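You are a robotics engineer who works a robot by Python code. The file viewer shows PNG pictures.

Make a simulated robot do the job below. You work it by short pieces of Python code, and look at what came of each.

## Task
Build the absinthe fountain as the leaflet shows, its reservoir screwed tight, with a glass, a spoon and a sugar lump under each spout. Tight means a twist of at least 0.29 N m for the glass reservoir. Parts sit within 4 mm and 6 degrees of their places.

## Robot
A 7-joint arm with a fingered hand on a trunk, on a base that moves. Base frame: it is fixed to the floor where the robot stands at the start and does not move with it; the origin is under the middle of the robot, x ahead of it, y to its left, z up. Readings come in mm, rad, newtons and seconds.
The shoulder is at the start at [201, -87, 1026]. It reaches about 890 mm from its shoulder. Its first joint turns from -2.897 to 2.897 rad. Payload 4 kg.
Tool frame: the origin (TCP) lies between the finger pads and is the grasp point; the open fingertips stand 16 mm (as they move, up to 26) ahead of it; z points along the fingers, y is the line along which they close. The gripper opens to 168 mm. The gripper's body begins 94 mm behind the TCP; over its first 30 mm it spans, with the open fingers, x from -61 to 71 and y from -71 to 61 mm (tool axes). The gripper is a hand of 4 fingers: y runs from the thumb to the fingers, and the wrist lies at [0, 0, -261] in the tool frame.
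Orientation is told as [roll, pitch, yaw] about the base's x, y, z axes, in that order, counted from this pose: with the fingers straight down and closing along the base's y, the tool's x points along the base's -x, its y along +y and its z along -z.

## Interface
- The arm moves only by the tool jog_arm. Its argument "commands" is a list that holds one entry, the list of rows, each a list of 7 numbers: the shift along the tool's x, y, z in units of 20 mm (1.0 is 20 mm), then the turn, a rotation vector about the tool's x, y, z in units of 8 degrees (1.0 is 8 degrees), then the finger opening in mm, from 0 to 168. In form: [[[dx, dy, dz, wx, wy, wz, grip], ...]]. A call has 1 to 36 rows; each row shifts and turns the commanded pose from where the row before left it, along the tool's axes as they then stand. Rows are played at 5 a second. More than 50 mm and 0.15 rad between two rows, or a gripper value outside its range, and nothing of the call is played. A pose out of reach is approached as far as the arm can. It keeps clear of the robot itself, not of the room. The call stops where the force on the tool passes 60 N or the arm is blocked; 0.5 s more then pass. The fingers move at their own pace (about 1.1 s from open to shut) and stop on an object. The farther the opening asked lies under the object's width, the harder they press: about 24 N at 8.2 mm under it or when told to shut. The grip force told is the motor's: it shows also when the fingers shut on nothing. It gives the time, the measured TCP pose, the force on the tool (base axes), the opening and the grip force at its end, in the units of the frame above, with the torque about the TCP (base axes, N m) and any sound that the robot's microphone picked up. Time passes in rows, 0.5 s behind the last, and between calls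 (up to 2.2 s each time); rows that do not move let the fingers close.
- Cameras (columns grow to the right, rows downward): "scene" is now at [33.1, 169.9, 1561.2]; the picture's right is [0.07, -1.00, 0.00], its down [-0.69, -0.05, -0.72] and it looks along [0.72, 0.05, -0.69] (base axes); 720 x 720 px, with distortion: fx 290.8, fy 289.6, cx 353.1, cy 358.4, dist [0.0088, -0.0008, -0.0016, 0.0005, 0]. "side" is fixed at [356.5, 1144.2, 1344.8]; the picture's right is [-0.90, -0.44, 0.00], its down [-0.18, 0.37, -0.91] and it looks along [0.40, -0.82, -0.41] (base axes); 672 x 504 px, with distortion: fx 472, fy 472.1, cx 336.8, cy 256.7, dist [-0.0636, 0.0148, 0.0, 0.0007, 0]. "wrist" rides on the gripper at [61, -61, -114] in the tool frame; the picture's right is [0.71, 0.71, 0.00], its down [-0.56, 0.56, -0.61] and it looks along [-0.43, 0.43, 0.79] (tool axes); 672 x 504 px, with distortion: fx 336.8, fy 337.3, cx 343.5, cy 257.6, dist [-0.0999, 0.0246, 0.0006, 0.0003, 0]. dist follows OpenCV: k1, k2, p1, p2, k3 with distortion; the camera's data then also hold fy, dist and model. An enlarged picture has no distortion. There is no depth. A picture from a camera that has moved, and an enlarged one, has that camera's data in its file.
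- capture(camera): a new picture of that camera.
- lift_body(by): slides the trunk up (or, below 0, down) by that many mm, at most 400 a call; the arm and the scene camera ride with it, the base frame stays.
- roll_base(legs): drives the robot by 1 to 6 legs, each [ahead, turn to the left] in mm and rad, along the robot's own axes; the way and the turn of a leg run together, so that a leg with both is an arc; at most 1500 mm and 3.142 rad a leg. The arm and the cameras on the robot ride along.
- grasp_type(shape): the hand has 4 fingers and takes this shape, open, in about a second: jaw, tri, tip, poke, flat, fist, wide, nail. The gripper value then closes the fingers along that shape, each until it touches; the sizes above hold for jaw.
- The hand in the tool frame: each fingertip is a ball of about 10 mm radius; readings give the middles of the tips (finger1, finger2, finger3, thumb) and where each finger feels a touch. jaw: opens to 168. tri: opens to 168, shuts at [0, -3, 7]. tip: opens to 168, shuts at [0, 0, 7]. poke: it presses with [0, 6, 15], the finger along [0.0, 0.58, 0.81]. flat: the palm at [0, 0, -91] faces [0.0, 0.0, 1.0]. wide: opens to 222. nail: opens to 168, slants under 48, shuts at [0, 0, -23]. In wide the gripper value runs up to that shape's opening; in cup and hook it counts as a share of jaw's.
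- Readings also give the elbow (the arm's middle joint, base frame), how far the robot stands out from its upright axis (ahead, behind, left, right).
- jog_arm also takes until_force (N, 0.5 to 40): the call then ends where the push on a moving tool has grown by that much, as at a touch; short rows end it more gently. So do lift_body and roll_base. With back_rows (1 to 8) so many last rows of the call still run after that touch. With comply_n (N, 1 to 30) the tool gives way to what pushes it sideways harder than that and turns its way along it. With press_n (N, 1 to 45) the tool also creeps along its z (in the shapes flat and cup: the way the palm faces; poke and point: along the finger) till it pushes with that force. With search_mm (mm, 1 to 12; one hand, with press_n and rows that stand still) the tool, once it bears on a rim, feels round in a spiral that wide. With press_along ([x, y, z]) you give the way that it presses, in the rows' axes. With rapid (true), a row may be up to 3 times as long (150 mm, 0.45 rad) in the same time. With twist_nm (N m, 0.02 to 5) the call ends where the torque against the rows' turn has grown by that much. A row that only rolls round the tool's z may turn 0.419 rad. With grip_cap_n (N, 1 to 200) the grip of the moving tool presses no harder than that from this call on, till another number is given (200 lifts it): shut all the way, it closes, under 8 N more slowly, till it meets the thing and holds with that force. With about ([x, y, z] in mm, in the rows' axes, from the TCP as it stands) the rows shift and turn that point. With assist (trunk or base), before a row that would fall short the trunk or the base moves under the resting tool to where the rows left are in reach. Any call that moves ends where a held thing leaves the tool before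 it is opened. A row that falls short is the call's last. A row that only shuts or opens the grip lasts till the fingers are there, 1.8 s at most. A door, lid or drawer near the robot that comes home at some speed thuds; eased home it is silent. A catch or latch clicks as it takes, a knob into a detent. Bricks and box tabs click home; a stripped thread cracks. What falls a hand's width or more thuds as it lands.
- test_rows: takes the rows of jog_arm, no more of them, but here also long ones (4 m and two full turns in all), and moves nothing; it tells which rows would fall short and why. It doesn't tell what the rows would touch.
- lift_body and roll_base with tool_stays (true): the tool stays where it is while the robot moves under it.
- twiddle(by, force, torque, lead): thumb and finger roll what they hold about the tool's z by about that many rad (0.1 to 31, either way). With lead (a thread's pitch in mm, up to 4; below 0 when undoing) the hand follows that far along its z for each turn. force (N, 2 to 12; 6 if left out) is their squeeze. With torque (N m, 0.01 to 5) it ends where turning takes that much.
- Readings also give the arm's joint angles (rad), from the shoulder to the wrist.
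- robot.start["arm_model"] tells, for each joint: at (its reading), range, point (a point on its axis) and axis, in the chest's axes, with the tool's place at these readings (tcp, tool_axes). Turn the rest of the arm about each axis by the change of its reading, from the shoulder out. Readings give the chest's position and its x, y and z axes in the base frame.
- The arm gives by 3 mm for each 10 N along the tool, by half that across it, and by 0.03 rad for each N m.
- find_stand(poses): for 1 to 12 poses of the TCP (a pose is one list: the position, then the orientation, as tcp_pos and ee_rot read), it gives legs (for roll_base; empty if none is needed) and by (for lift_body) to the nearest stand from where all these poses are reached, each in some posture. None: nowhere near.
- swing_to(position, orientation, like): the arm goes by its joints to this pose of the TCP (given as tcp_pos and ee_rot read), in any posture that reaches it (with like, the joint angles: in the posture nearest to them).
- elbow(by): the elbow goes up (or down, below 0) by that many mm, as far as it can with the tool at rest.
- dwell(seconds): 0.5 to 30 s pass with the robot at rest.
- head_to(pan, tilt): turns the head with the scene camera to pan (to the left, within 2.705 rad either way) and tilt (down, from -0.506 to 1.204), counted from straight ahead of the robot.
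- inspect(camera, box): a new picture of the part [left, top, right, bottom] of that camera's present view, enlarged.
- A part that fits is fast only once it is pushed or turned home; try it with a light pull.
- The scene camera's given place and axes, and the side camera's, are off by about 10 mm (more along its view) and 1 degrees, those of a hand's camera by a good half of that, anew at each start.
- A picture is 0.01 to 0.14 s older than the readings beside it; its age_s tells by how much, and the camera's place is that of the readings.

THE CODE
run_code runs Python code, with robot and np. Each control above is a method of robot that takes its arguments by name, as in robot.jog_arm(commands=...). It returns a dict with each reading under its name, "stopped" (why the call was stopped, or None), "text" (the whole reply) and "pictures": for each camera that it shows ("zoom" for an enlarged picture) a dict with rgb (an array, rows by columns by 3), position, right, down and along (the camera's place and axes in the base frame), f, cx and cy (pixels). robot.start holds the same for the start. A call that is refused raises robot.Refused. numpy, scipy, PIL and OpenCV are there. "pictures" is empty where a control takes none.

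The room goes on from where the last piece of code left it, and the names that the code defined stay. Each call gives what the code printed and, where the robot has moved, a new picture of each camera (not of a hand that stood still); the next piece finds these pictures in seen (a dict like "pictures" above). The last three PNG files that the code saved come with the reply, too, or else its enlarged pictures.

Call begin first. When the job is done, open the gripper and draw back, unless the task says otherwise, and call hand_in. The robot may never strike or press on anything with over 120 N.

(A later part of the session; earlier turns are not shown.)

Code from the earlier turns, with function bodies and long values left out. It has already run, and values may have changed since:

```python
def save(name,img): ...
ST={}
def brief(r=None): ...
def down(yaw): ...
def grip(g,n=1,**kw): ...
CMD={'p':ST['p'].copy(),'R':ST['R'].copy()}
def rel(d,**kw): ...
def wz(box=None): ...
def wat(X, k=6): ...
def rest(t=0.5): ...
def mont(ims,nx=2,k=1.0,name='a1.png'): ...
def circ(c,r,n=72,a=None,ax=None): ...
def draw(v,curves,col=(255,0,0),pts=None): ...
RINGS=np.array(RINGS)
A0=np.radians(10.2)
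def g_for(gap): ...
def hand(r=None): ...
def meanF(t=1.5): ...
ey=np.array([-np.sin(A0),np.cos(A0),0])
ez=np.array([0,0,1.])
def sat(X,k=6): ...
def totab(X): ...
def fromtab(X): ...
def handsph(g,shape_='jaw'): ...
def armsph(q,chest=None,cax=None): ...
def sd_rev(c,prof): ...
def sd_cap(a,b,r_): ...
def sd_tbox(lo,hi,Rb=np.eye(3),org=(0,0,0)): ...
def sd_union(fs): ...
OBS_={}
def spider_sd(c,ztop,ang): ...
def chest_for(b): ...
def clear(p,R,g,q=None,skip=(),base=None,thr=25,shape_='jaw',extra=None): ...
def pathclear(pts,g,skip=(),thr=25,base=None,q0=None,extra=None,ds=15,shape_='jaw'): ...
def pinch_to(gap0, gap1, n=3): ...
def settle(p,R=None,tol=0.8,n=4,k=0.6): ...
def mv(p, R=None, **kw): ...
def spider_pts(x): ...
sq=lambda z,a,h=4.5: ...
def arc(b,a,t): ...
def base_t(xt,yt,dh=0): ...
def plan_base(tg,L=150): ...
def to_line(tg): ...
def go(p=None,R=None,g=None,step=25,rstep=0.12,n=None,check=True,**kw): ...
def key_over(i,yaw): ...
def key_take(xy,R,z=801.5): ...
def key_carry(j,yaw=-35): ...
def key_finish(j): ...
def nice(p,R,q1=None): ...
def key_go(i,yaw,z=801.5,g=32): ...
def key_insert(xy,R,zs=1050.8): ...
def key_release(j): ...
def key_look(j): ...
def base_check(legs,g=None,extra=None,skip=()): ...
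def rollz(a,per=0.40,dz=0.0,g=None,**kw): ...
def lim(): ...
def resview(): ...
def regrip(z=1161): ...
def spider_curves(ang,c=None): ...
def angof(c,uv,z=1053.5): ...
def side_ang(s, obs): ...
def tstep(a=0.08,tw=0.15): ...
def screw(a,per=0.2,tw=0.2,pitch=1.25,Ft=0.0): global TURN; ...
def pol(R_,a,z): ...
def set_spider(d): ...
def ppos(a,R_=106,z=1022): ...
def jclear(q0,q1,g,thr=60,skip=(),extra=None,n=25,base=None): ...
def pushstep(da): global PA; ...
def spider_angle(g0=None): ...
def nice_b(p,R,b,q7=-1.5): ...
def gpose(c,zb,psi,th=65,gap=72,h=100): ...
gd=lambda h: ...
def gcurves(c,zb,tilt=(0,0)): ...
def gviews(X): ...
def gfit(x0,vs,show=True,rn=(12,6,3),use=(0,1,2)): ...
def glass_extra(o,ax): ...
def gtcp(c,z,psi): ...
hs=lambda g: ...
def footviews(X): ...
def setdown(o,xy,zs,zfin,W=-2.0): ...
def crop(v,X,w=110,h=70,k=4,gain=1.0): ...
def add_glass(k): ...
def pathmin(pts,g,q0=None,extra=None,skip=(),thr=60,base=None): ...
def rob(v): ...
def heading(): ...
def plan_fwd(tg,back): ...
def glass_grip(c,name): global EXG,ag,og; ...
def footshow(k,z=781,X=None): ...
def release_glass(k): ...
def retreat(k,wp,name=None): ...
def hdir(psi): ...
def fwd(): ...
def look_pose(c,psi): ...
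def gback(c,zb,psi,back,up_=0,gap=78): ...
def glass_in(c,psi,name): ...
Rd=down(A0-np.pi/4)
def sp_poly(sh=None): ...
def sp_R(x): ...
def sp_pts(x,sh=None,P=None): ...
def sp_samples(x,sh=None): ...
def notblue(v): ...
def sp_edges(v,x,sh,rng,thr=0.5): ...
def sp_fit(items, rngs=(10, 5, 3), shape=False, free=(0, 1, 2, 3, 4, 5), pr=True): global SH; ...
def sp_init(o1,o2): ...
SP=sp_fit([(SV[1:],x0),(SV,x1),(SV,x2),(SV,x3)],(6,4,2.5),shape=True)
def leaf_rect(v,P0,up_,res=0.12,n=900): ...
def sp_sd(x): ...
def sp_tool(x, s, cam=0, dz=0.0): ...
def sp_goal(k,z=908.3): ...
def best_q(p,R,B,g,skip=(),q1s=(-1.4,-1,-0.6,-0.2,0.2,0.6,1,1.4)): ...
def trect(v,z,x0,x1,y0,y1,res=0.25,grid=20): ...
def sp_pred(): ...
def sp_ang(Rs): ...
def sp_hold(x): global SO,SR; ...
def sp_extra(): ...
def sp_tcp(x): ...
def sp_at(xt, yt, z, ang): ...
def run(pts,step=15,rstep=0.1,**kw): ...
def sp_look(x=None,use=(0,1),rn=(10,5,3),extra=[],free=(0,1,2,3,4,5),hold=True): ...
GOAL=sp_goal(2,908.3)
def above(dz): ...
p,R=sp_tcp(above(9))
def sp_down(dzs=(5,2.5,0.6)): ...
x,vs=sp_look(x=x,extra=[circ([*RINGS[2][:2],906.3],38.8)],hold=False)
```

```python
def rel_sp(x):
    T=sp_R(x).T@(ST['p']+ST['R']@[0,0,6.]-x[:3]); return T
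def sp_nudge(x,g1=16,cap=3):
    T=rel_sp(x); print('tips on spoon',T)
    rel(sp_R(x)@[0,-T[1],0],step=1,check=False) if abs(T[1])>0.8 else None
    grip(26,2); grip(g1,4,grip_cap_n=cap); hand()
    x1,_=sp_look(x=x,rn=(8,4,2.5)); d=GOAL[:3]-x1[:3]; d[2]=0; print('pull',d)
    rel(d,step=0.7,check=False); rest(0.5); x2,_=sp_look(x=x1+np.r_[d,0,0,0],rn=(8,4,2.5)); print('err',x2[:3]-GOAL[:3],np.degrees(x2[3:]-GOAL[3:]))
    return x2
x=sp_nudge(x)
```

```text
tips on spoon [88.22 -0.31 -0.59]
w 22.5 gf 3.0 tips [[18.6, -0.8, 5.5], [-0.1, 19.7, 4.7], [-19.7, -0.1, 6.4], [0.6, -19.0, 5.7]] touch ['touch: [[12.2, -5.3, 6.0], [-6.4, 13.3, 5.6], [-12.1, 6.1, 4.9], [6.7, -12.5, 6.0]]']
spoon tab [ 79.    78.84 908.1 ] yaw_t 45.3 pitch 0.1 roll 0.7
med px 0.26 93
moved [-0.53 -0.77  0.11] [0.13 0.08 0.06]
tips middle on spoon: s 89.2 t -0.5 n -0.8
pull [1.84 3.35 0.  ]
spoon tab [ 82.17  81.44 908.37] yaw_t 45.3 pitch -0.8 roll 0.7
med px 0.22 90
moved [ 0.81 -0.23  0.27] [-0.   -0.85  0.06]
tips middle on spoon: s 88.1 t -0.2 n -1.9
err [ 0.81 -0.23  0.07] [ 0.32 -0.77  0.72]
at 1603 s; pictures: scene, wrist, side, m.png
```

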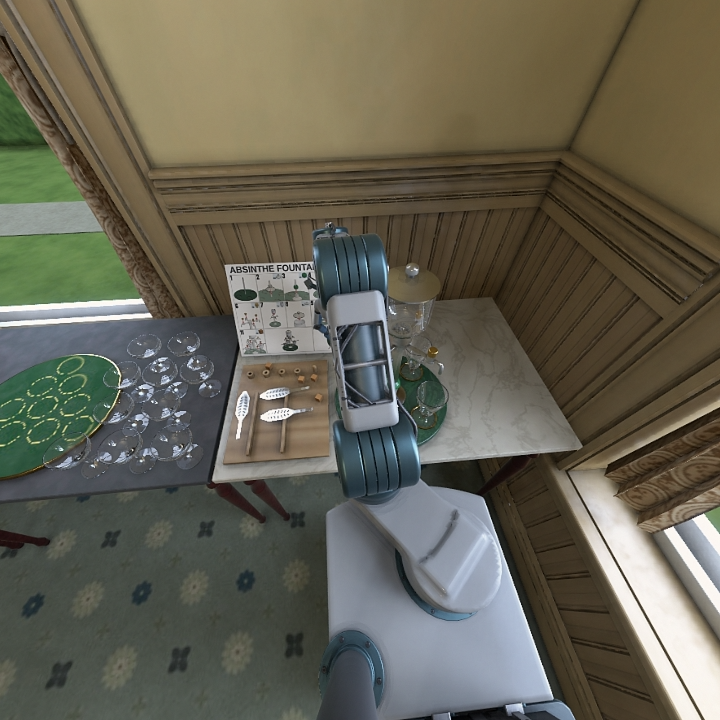

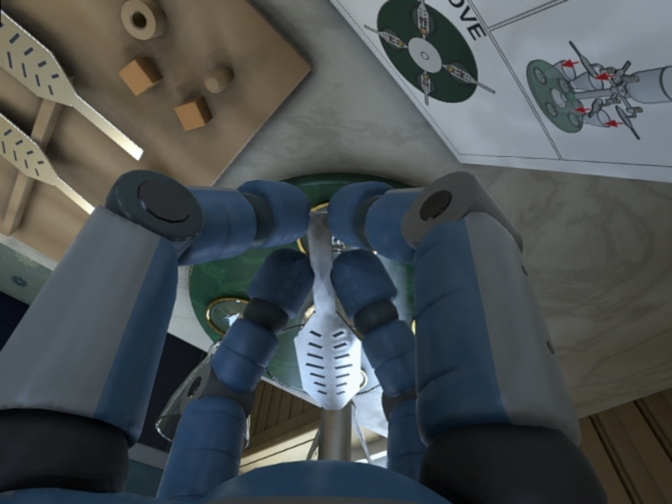

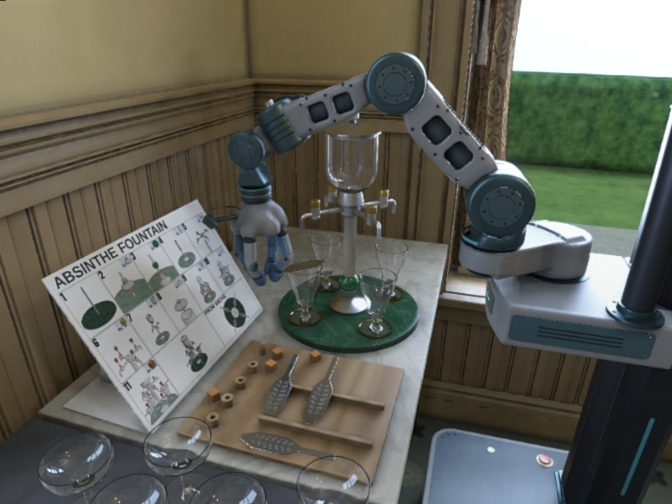

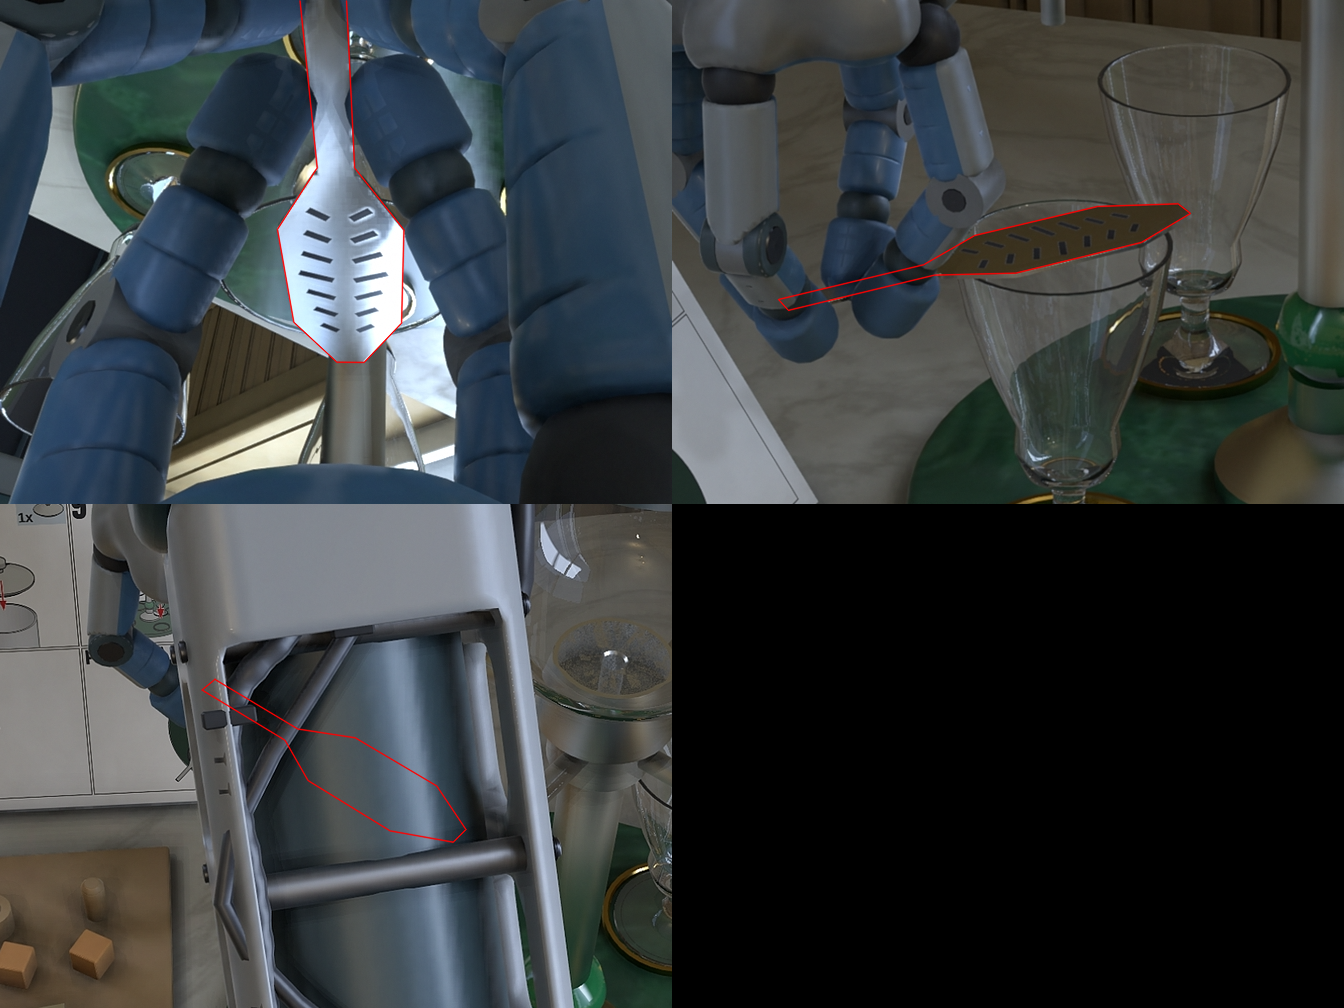

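```python
grip(27,3); grip(42,2); hand()
x,vs=sp_look(x=x,extra=[circ([*RINGS[2][:2],906.3],38.8)],hold=False); print('err',x[:3]-GOAL[:3],np.degrees(x[3:]-GOAL[3:]))
```

```text
w 41.0 gf 0.0 tips [[30.1, 0.7, 7.0], [-0.4, 30.3, 7.2], [-30.9, 0.3, 7.4], [0.3, -30.1, 6.7]] touch []
spoon tab [ 81.99  81.44 907.98] yaw_t 45.3 pitch 0.1 roll 0.6
med px 0.23 104
moved [-0.17 -0.03 -0.39] [ 0.    0.82 -0.16]
err [ 0.64 -0.26 -0.32] [0.32 0.05 0.56]
at 1605 s; pictures: scene, wrist, side, m.png
```

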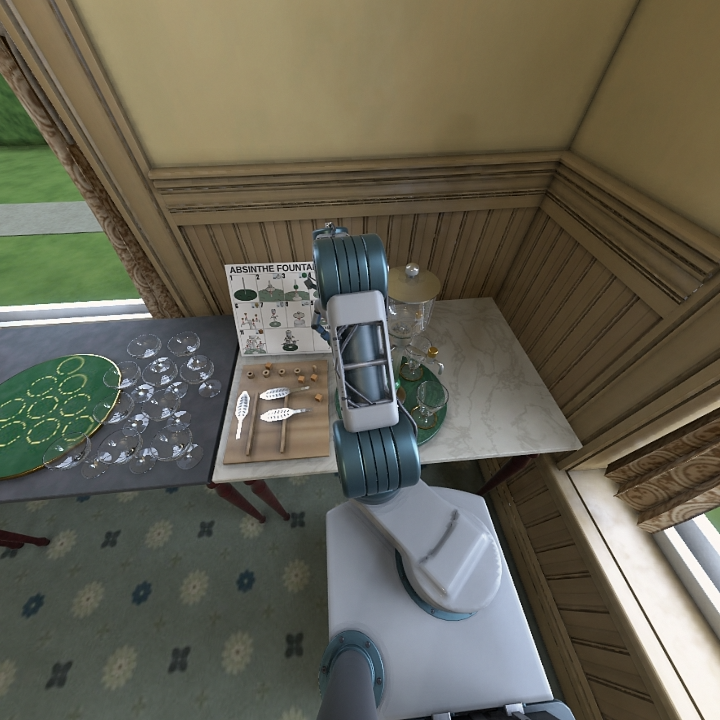

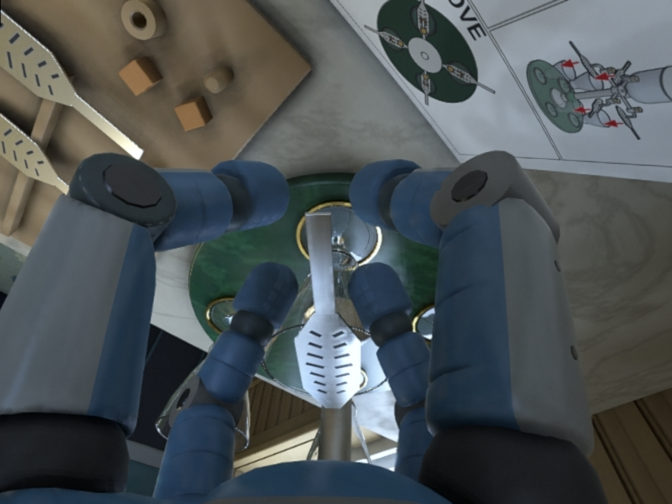

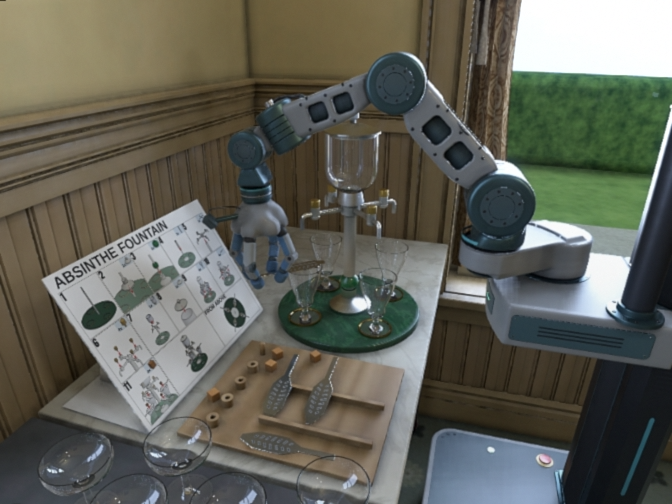

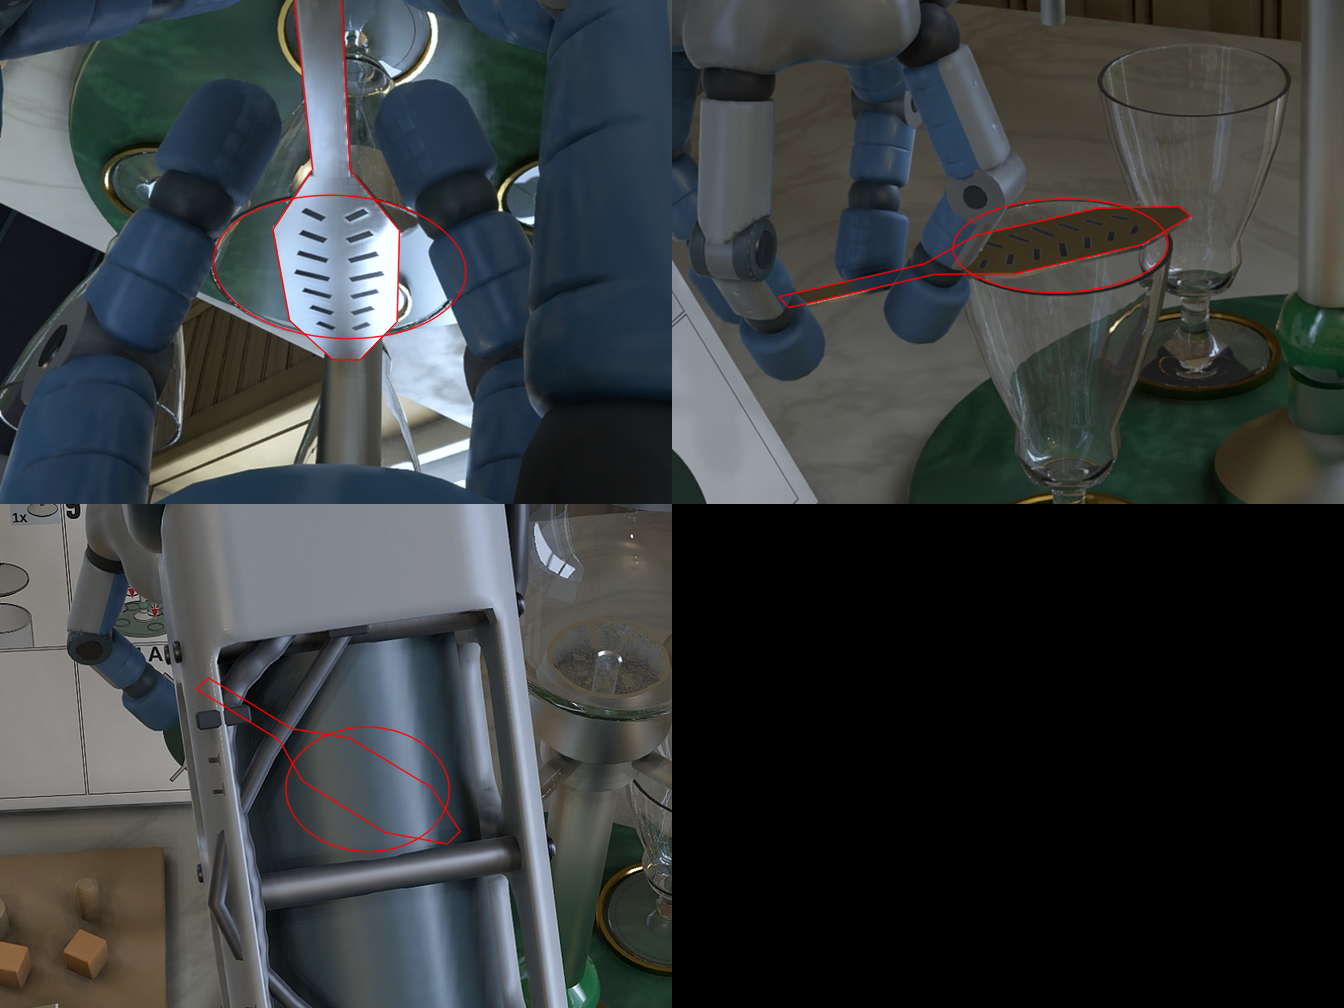

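```python
DONE={2:x.copy()}; OBS_['S2']=sp_sd(x)
p0=ST['p'].copy(); out_=hdir(45)
way=[(p0,ST['R']),(p0+ez*25+out_*6,ST['R']),(p0+ez*45+out_*25+ey*25,ST['R']),(fromtab([80,300,960]),ST['R']),(fromtab([50,290,930]),down(A0+np.radians(112-225))),(fromtab([50,290,900]),Rd)]
res,e,q=pathmin(way,42,thr=60); print(res,e,q)
if e<2 and all(d>(4 if k=='S2' else 12) for d,k,_ in res):
    run(way[1:3],step=6); run(way[3:],rstep=0.13); grip(120,2); brief(); rest(0.5)
    SV=[wz([120,0,540,315])]
    for v_ in [(0,290,890),(110,330,890)]:
        p=fromtab(v_); print(pathmin([(ST['p'],ST['R']),(p,Rd)],120,thr=40)[0]); go(p,Rd,step=15); rest(0.6); SV.append(wz([120,0,540,315]))
    SS=[sat(fromtab([30,310,780]),4.5)]
    SP[1:]=sp_fit([(SV+SS,x) for x in SP[1:]],(10,5,2.5))
    mont([draw(v,[sp_pts(x) for x in SP[1:]]) for v in SV+SS],2,1,'m.png')
```

```text
[(5.6, 'S2', 't1'), (18.7, 'G2', 'f1'), (33.0, 'spider', 'palm'), (46.6, 'res', 'fore'), (57.9, 'kk1', 'palm')] 0.0 [-0.68  0.18  0.46  1.82 -0.    0.85 -0.29]
t 1616.9 tcp [757.1 541.8 896.9] rot [-0.001, -0.003, -0.61] F [-0.3  0.2 -0.9] M [0.0, -0.03, 0.02] w 120.9 gf 0.0 q [-0.71, 0.22, 0.47, 1.83, 0.0, 0.84, -0.29] 
[]
[]
spoon tab [-34.05 334.5  779.79] yaw_t -90.2 pitch 8.7 roll 3.5
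spoon tab [ 40.37 345.26 778.72] yaw_t -88.9 pitch 8.6 roll 1.2
spoon tab [ 11.03 442.58 771.88] yaw_t -178.1 pitch -0.2 roll 1.0
med px 0.72 419
at 1622 s; pictures: scene, wrist, side, m.png
```

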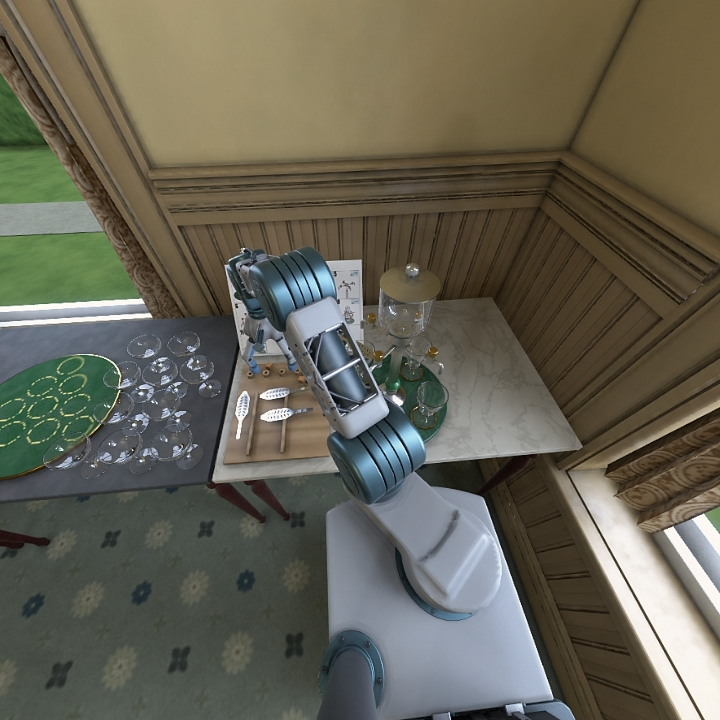

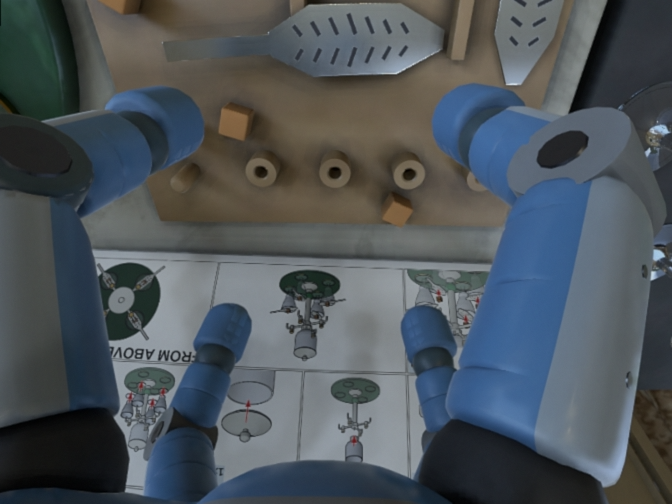

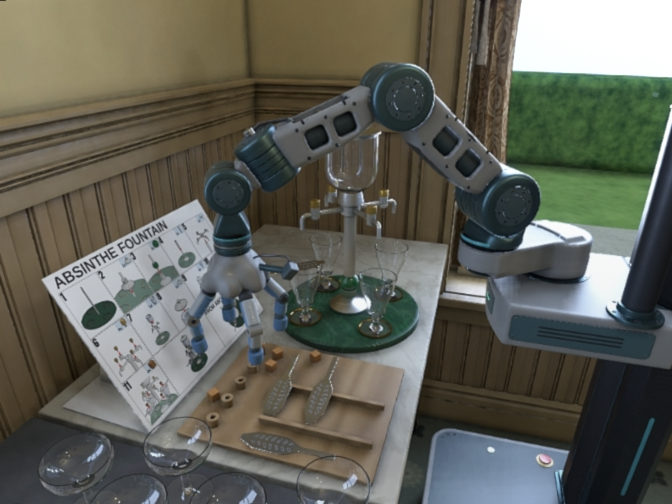

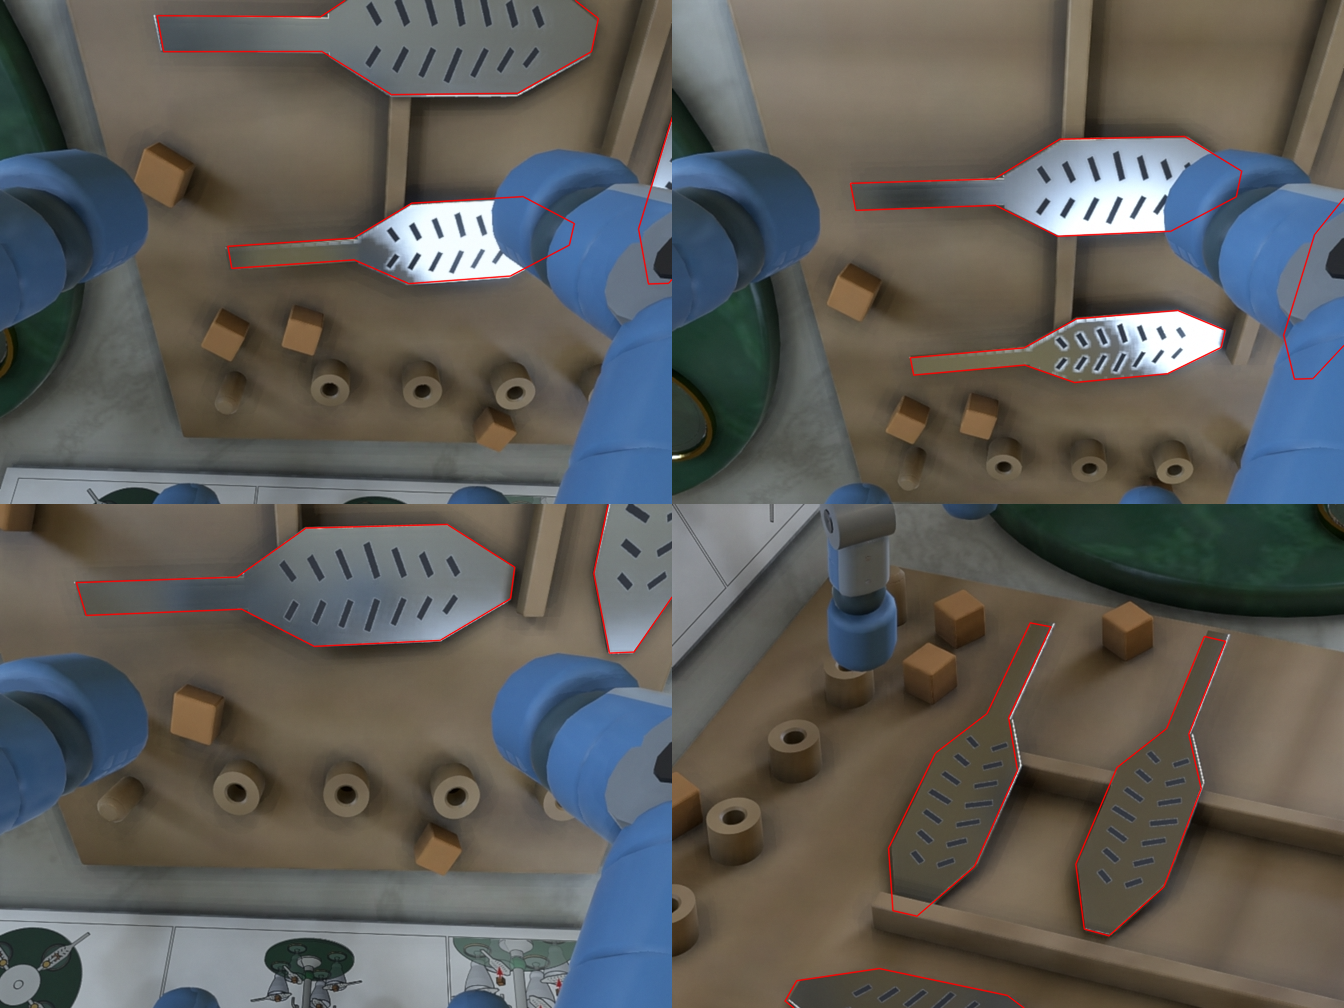

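```python
import inspect as _i
print(SP)
print(brief(ST) if 'ST' in globals() else None)
```

```text
[array([575.03, 592.3 , 785.2 ,  -1.4 ,   0.  ,   0.  ]), array([668.65, 570.68, 779.79,  -1.4 ,   0.15,   0.06]), array([739.99, 594.46, 778.72,  -1.37,   0.15,   0.02]), array([693.88, 685.03, 771.88,  -2.93,  -0.  ,   0.02])]
t 1621.9 tcp [808.8 591.5 889.6] rot [-0.001, -0.003, -0.61] F [ 0.2 -0.4  0.3] M [0.0, 0.0, 0.06] w 120.9 gf 0.0 q [-0.67, 0.15, 0.72, 1.43, 0.0, 0.99, -0.26] 
None
at 1622 s; pictures: none, as the robot has not moved
```

```python
v1=wat(SP[2][:3]+[0,-20,0],1.6); v2=sat(SP[2][:3]+[0,-20,0],4)
cv_=[sp_pts(SP[i]) for i in (1,2,3)]
mont([v1,draw(v1,cv_),v2,draw(v2,cv_)],2,1.3,'m.png')
```

```text
at 1622 s; pictures: m.png
```

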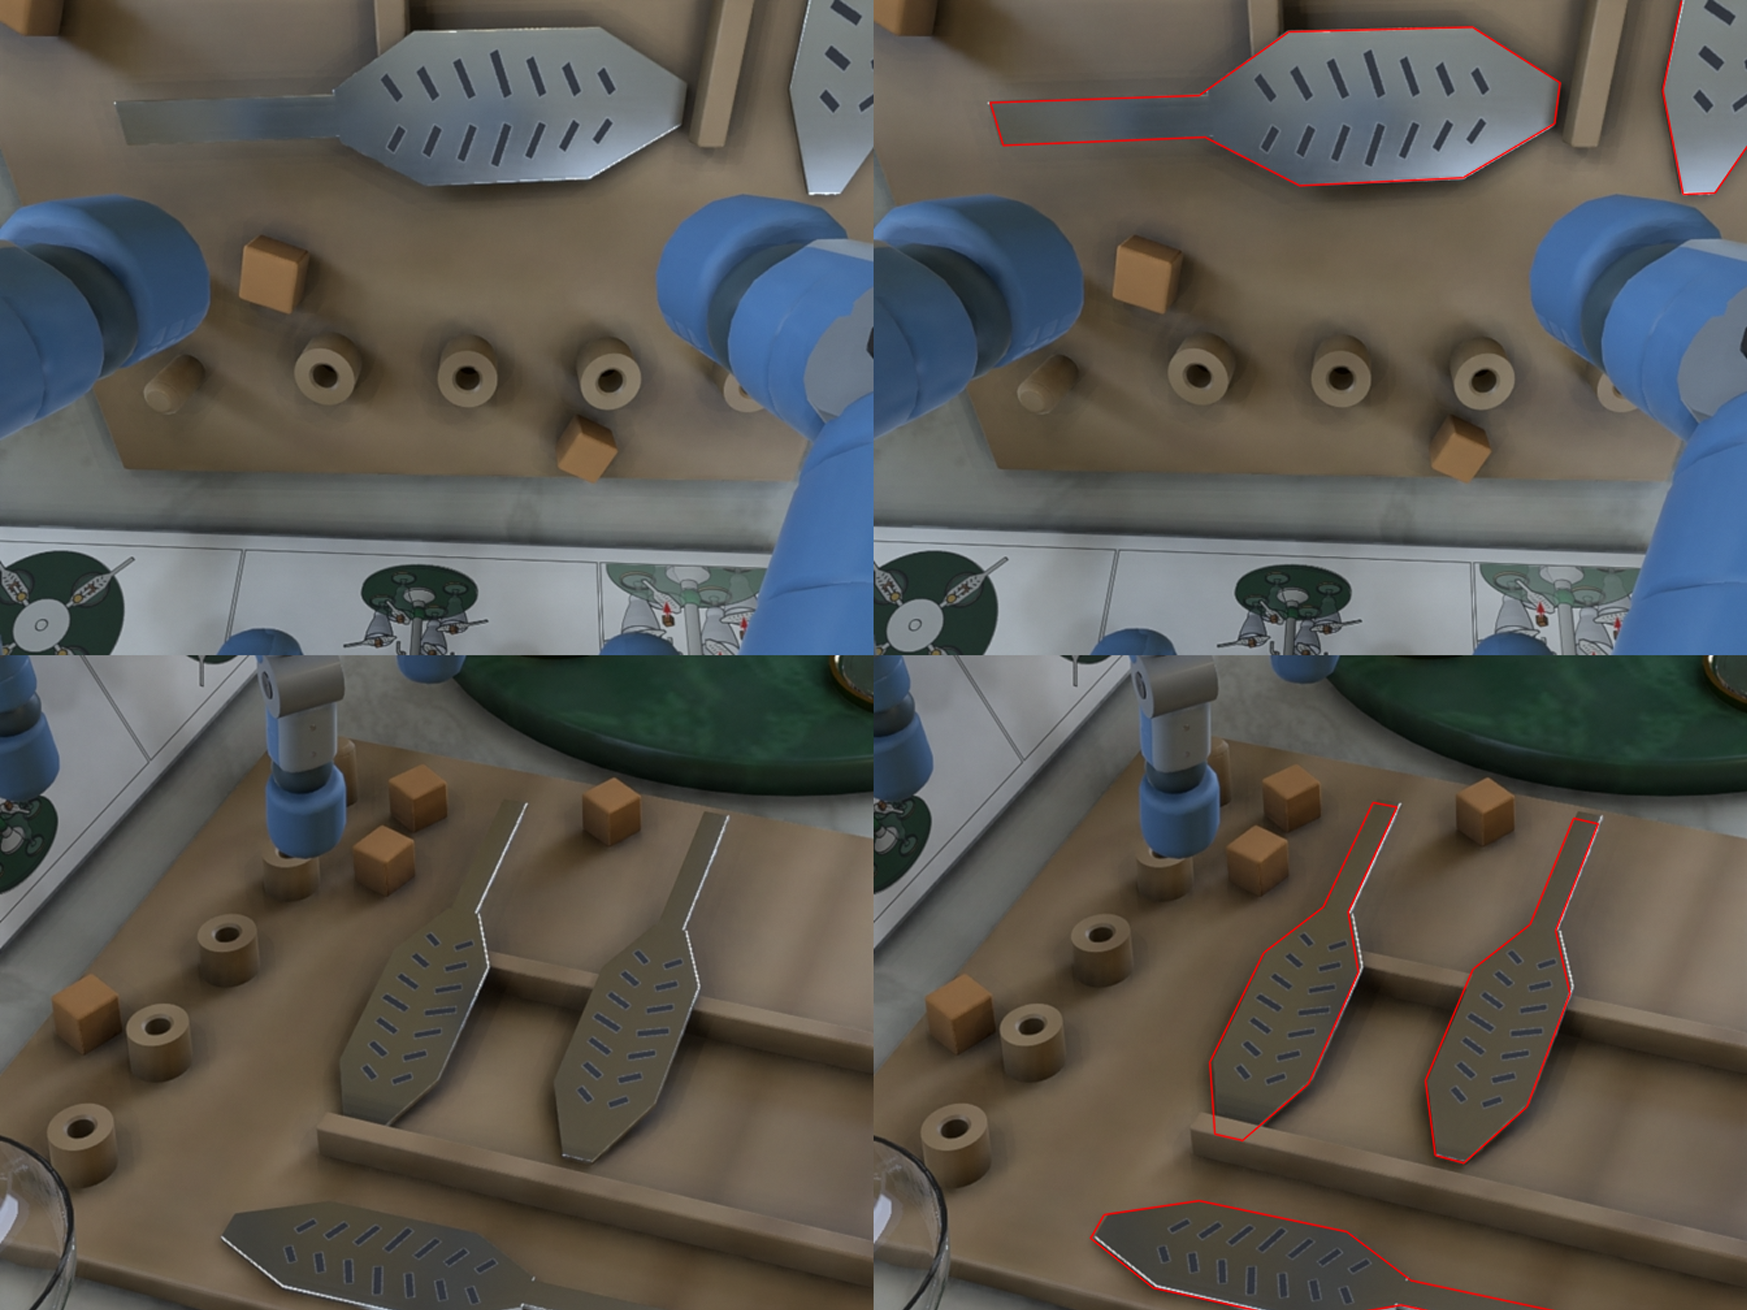

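```python
print(len(SV),[totab(v['position']).round(0) for v in SV])
ims=[trect(v,786.7,-20,170,190,400,res=0.3,grid=10) for v in SV]+[trect(v1,786.7,-20,170,190,400,res=0.3,grid=10)]
print([i.shape for i in ims])
save('m.png',np.vstack([np.hstack(ims[:2]),np.hstack(ims[2:4])]))
```

```text
3 [array([ -34.,  301., 1005.]), array([-83., 302., 995.]), array([ 26., 342., 997.])]
[(634, 700, 3), (634, 700, 3), (634, 700, 3), (634, 700, 3)]
at 1622 s; pictures: m.png
```

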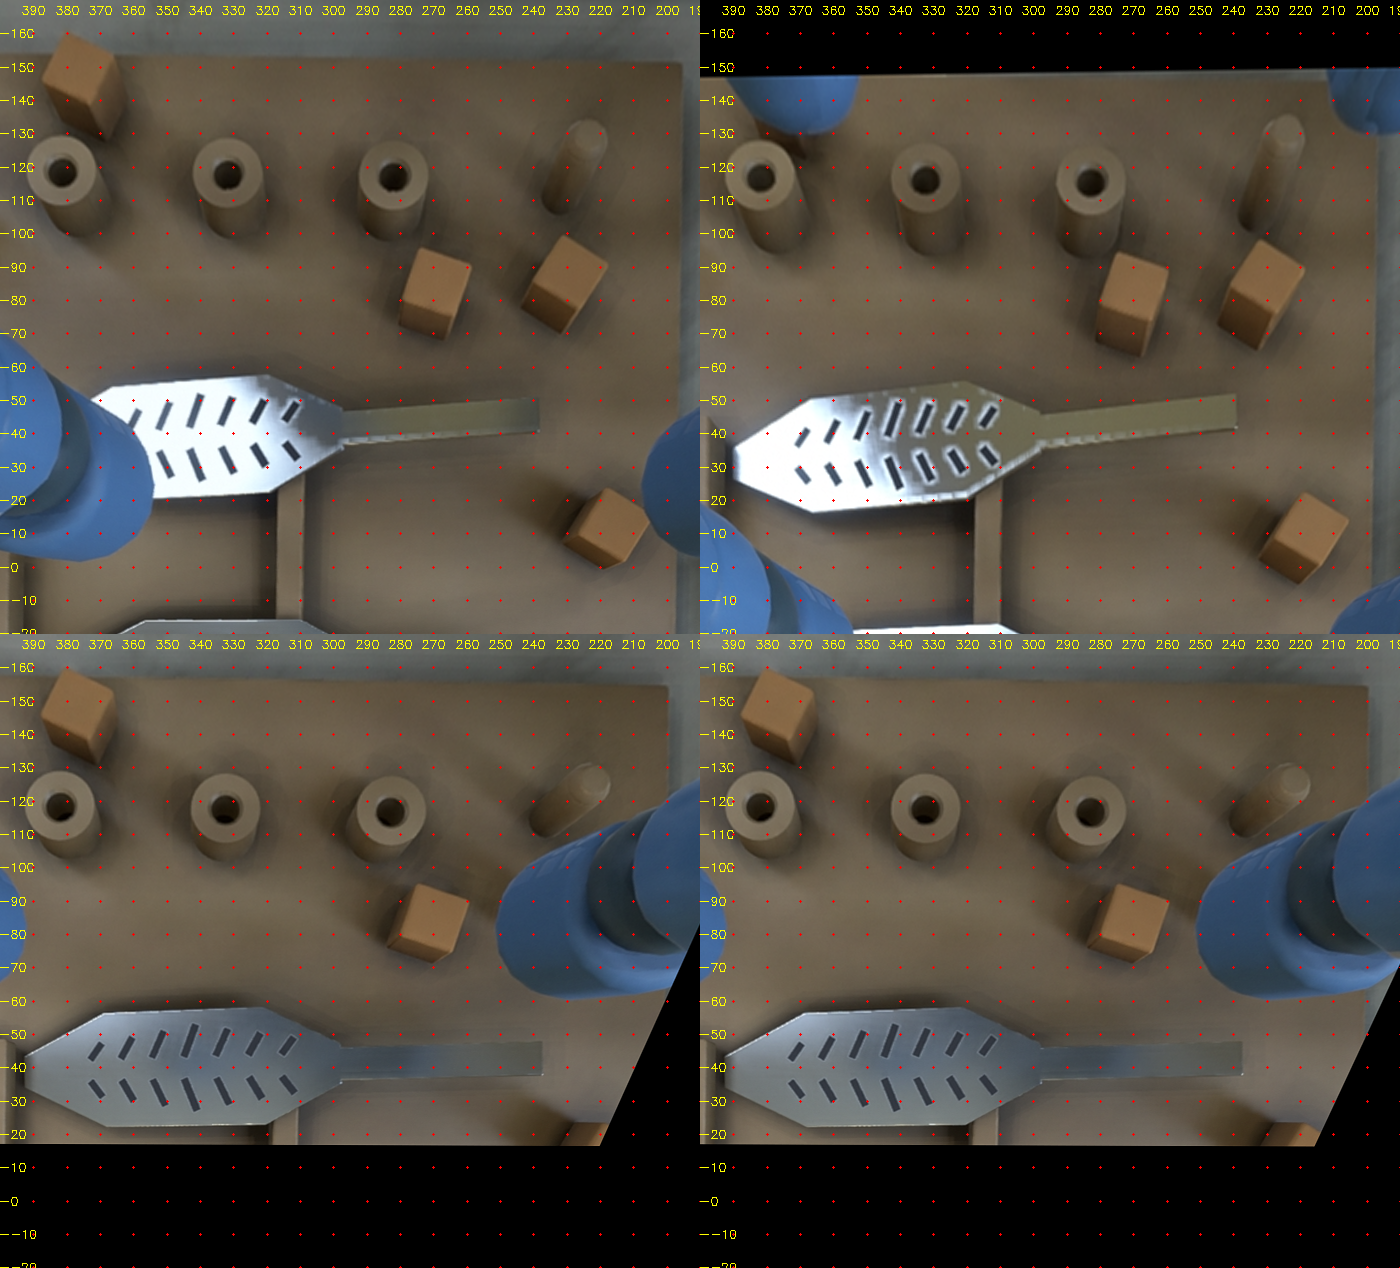

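```python
for i in (1,2,3): OBS_['sp%d'%i]=sp_sd(SP[i])
x=SP[2].copy(); x[5]=0
for s in (80,84,88):
    p,R=sp_tool(x,s,-90); q,e=nice(p,R)
    print(s,totab(p),e,q,clear(p,R,g_for(20),q,thr=30))
p,R=sp_tool(x,84,-90)
way=[(ST['p'],ST['R']),(p+[0,0,70],R),(p+[0,0,30],R)]
print(pathmin(way[:2],120,thr=60)); print(pathmin(way[1:],g_for(20),thr=60))
```

```text
80 [ 41.89 267.06 796.56] 0.005604412305291666 [-0.58 -0.04  0.73  1.83  0.16  0.65 -0.28] [(3.6, 'sp2', 't1'), (5.8, 'tray', 't0'), (7.0, 'lump1', 't1'), (11.4, 'lump0', 't2'), (12.2, 'lump3', 't3'), (13.4, 'railR', 'f0'), (15.5, 'table', 't0'), (29.7, 'sp1', 'f0')]
84 [ 41.97 263.11 797.16] 0.005585066816489075 [-0.58 -0.04  0.73  1.84  0.16  0.65 -0.28] [(3.6, 'sp2', 't1'), (5.0, 'lump1', 't1'), (6.3, 'tray', 't0'), (9.0, 'lump3', 't3'), (9.6, 'lump0', 't2'), (16.0, 'table', 't0'), (16.8, 'railR', 'f0')]
88 [ 42.04 259.15 797.75] 0.005566939151623259 [-0.57 -0.04  0.72  1.85  0.16  0.64 -0.29] [(3.4, 'lump1', 't1'), (3.6, 'sp2', 't1'), (6.1, 'lump3', 't3'), (6.9, 'tray', 't0'), (8.3, 'lump0', 't2'), (16.6, 'table', 't0'), (20.4, 'railR', 'f0'), (30.0, 'hold0', 'f1')]
([(58.2, 'sp1', 't0'), (58.8, 'hold1', 't1')], np.float64(0.0), array([-0.71,  0.15,  0.55,  1.84,  0.19,  0.82, -0.38]))
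([(21.1, 'sp2', 't1'), (25.0, 'lump1', 't1'), (31.3, 'lump3', 't3'), (31.6, 'lump0', 't2'), (36.1, 'railR', 't0'), (36.3, 'tray', 't0'), (43.3, 'hold0', 't1'), (46.0, 'table', 't0'), (48.1, 'sp1', 't0'), (49.3, 'peg', 't2'), (57.8, 'hold1', 'f1')], np.float64(0.0), array([-0.71,  0.14,  0.65,  1.85,  0.17,  0.72, -0.35]))
at 1622 s; pictures: none, as the robot has not moved
```

```python
p,R=sp_tool(x,83,-90)
go(p+[0,0,80],R); grip(g_for(19),4); go(p-R[:,2]*30,R,step=15); settle(p-R[:,2]*30,R)
xf,vs=sp_look(x=x,hold=False,rn=(8,4,2.5)); print(rel_sp(xf)); brief()
```

```text
settled [-0.16  0.03  0.17] [0.003, -0.001, -0.001]
spoon tab [ 39.08 346.08 780.75] yaw_t -89.9 pitch 10.7 roll -1.6
med px 1.22 81
moved [-1.42  0.57  2.03] [-1.05  2.19 -1.55]
[84.53  2.19 24.55]
t 1627.8 tcp [755.2 519.2 826.5] rot [-0.109, -0.106, -0.581] F [-0.3  0.1 -0.5] M [0.03, 0.01, 0.01] w 33.7 gf 0.0 q [-0.7, 0.13, 0.66, 1.83, 0.17, 0.73, -0.34]
at 1628 s; pictures: scene, wrist, side, m.png
```

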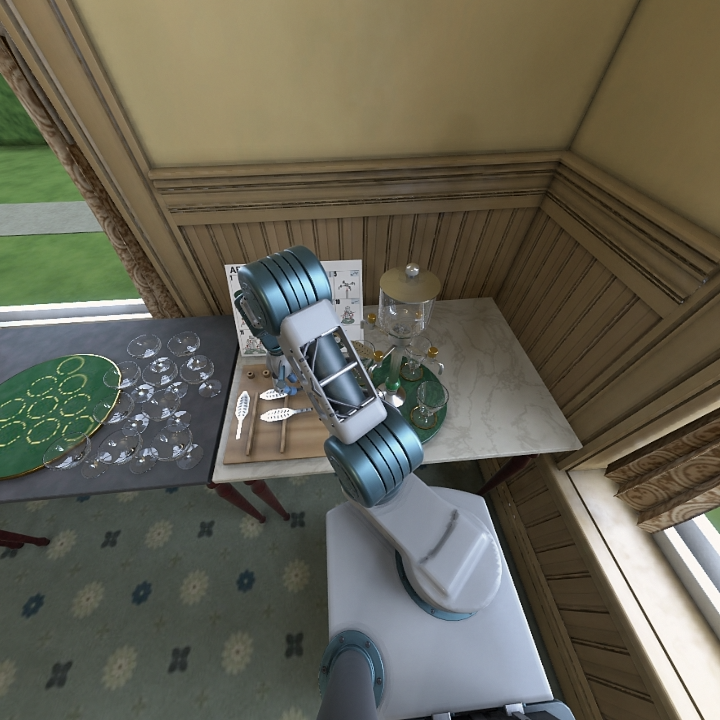

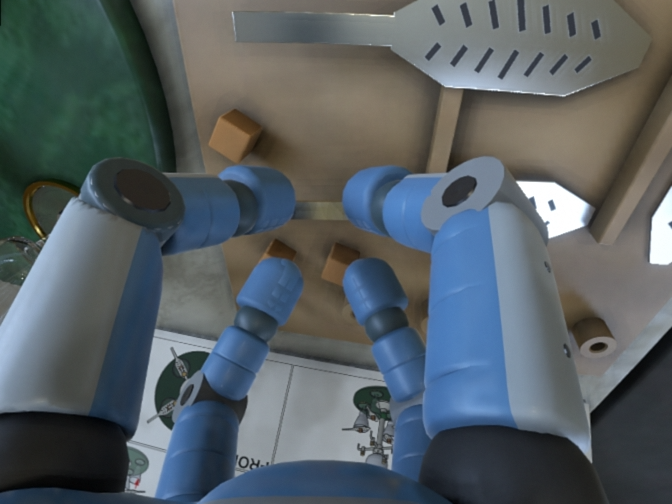

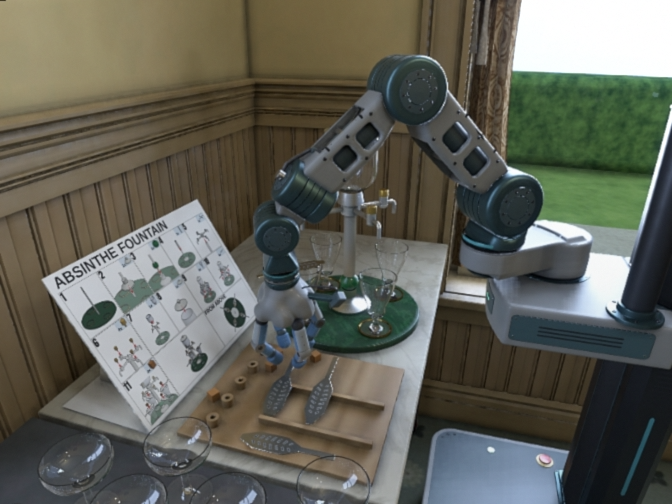

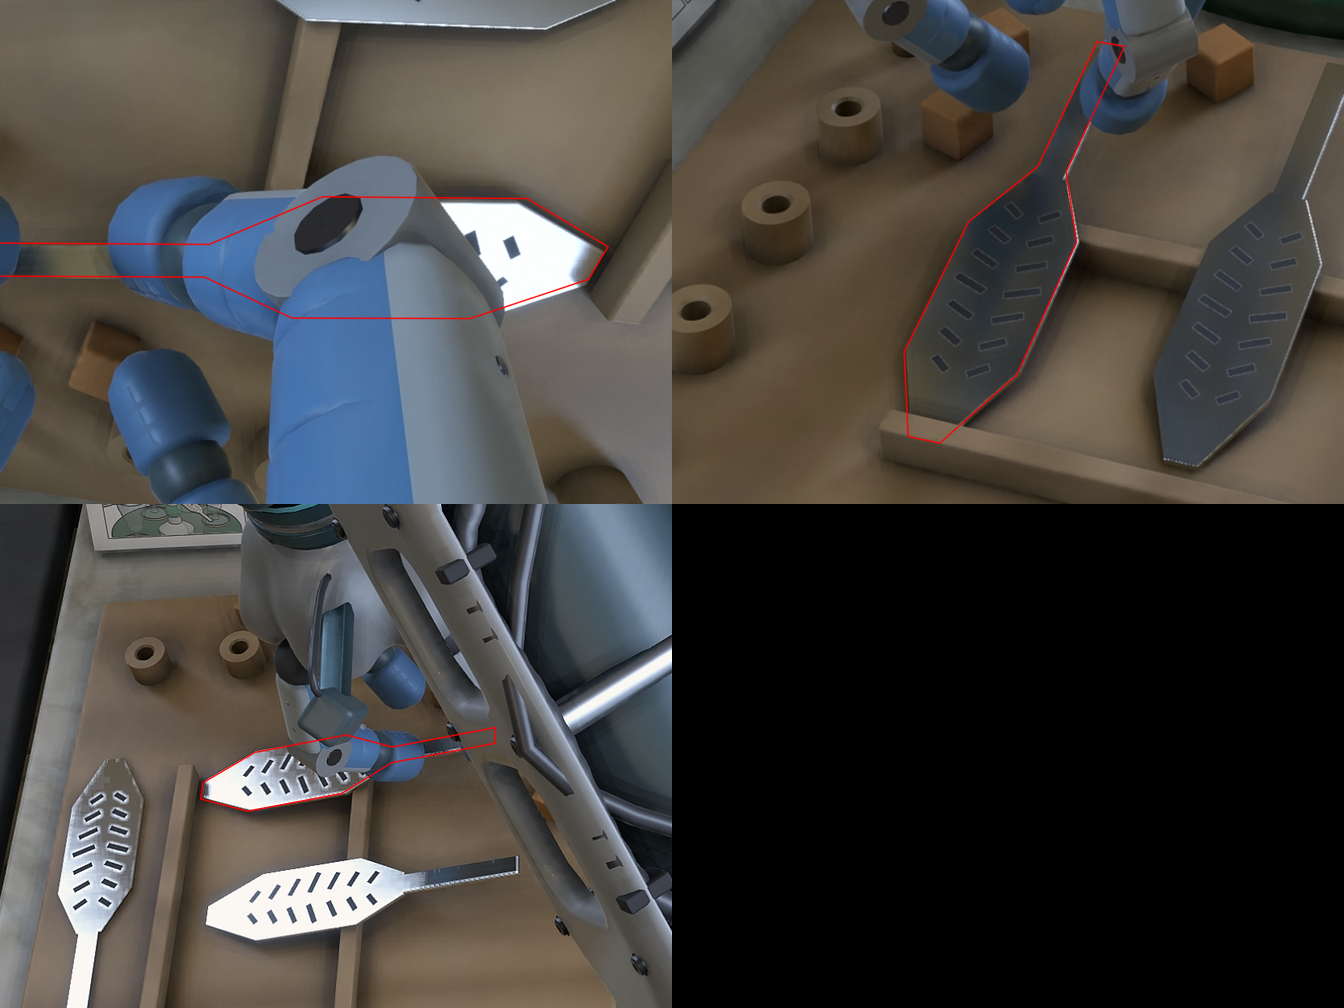

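```python
vw=wat(SP[1][:3]+sp_R(SP[1])@[25,0,0],1.5)
allv=SV+[v1,vs[0],vw]
for i in (2,1):
    for vv in (allv,allv+[vs[1],v2]):
        x0=SP[i].copy(); x0[5]=0
        xx=sp_fit([(vv,x0)],(8,4,2.5),free=(0,1,2,3,4))[0]
        print(i,'tip z',(xx[:3]+sp_R(xx)@[-51.6,0,0])[2],'handle84',totab(xx[:3]+sp_R(xx)@[84,0,0]))
print(totab(x[:3]+sp_R(x)@[84,0,0]))
mont([draw(vw,[sp_pts(xx)])],1,1.5,'m.png')
```

```text
spoon tab [ 40.44 345.19 780.18] yaw_t -89.0 pitch 8.5 roll 0.0
med px 0.63 292
2 tip z 772.5362276526696 handle84 [ 41.88 262.13 792.62]
spoon tab [ 40.29 345.17 778.78] yaw_t -88.9 pitch 9.1 roll 0.0
med px 0.97 401
2 tip z 770.6098725922246 handle84 [ 41.91 262.25 792.09]
spoon tab [-33.17 334.7  780.93] yaw_t -90.8 pitch 8.8 roll 0.0
med px 0.59 159
1 tip z 773.0112435670462 handle84 [-34.32 251.7  793.82]
spoon tab [-34.04 333.71 779.03] yaw_t -90.1 pitch 8.9 roll 0.0
med px 0.99 269
1 tip z 771.0267869862895 handle84 [-34.25 250.72 792.05]
[ 41.98 262.21 791.22]
at 1628 s; pictures: m.png
```

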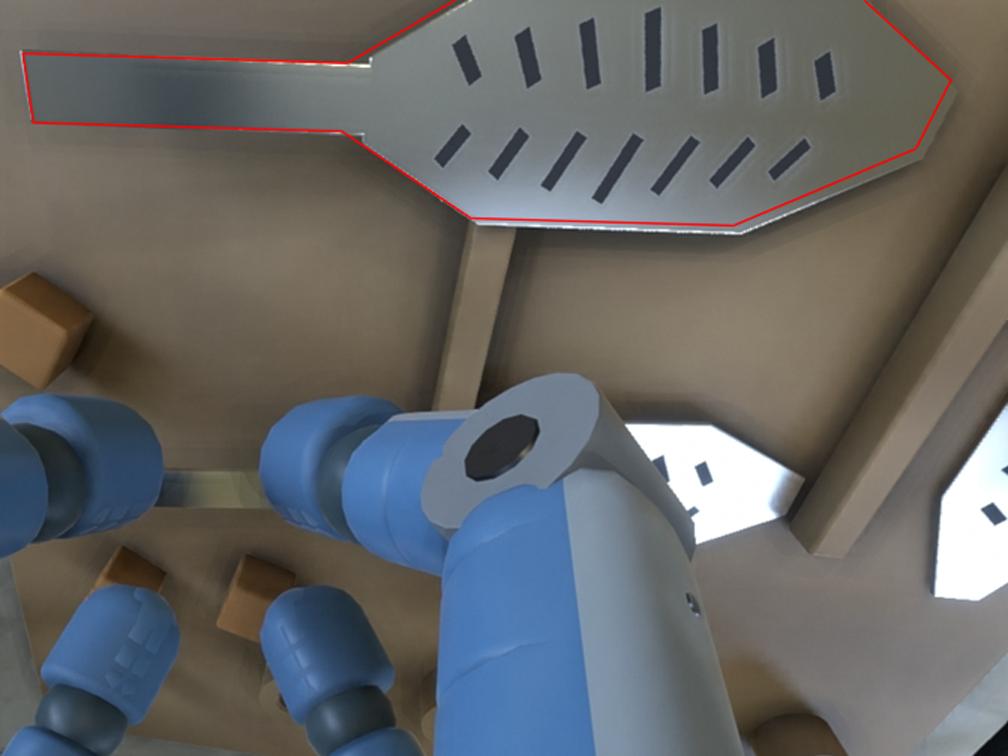

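```python
x=np.r_[fromtab([40.4,345.2,779.8]),A0+np.radians(-89.0),np.radians(8.7),0]; SP[2]=x.copy()
p,R=sp_tool(x,83,-90)
r=go(p-R[:,2]*8,R,step=5,until_force=4); settle(p-R[:,2]*8,R)
r=go(CMD['p']+R[:,2]*8,step=2,until_force=4); settle(p,R,n=2); brief(); hand(); print(rel_sp(x))
c_=x[:3]+sp_R(x)@[83,0,0]
mont([wat(c_,2.5),sat(c_,6)],2,1.2,'m.png')
```

```text
settled [-1.04 -0.01 -2.31] [-0.0, -0.001, -0.001]
settled [ 0.49 -0.59  1.29] [-0.0, -0.001, -0.001]
t 1634.7 tcp [755.3 515.4 797. ] rot [-0.108, -0.106, -0.583] F [ 0.2 -0.3  0.7] M [-0.01, 0.03, 0.0] w 33.7 gf 0.0 q [-0.7, 0.13, 0.74, 1.83, 0.16, 0.65, -0.33] 
w 33.7 gf 0.0 tips [[27.1, 0.3, 6.4], [0.1, 26.2, 6.9], [-26.7, 0.1, 6.8], [-0.6, -27.1, 7.1]] touch []
[82.13 -0.37 -1.17]
at 1635 s; pictures: scene, wrist, side, m.png
```

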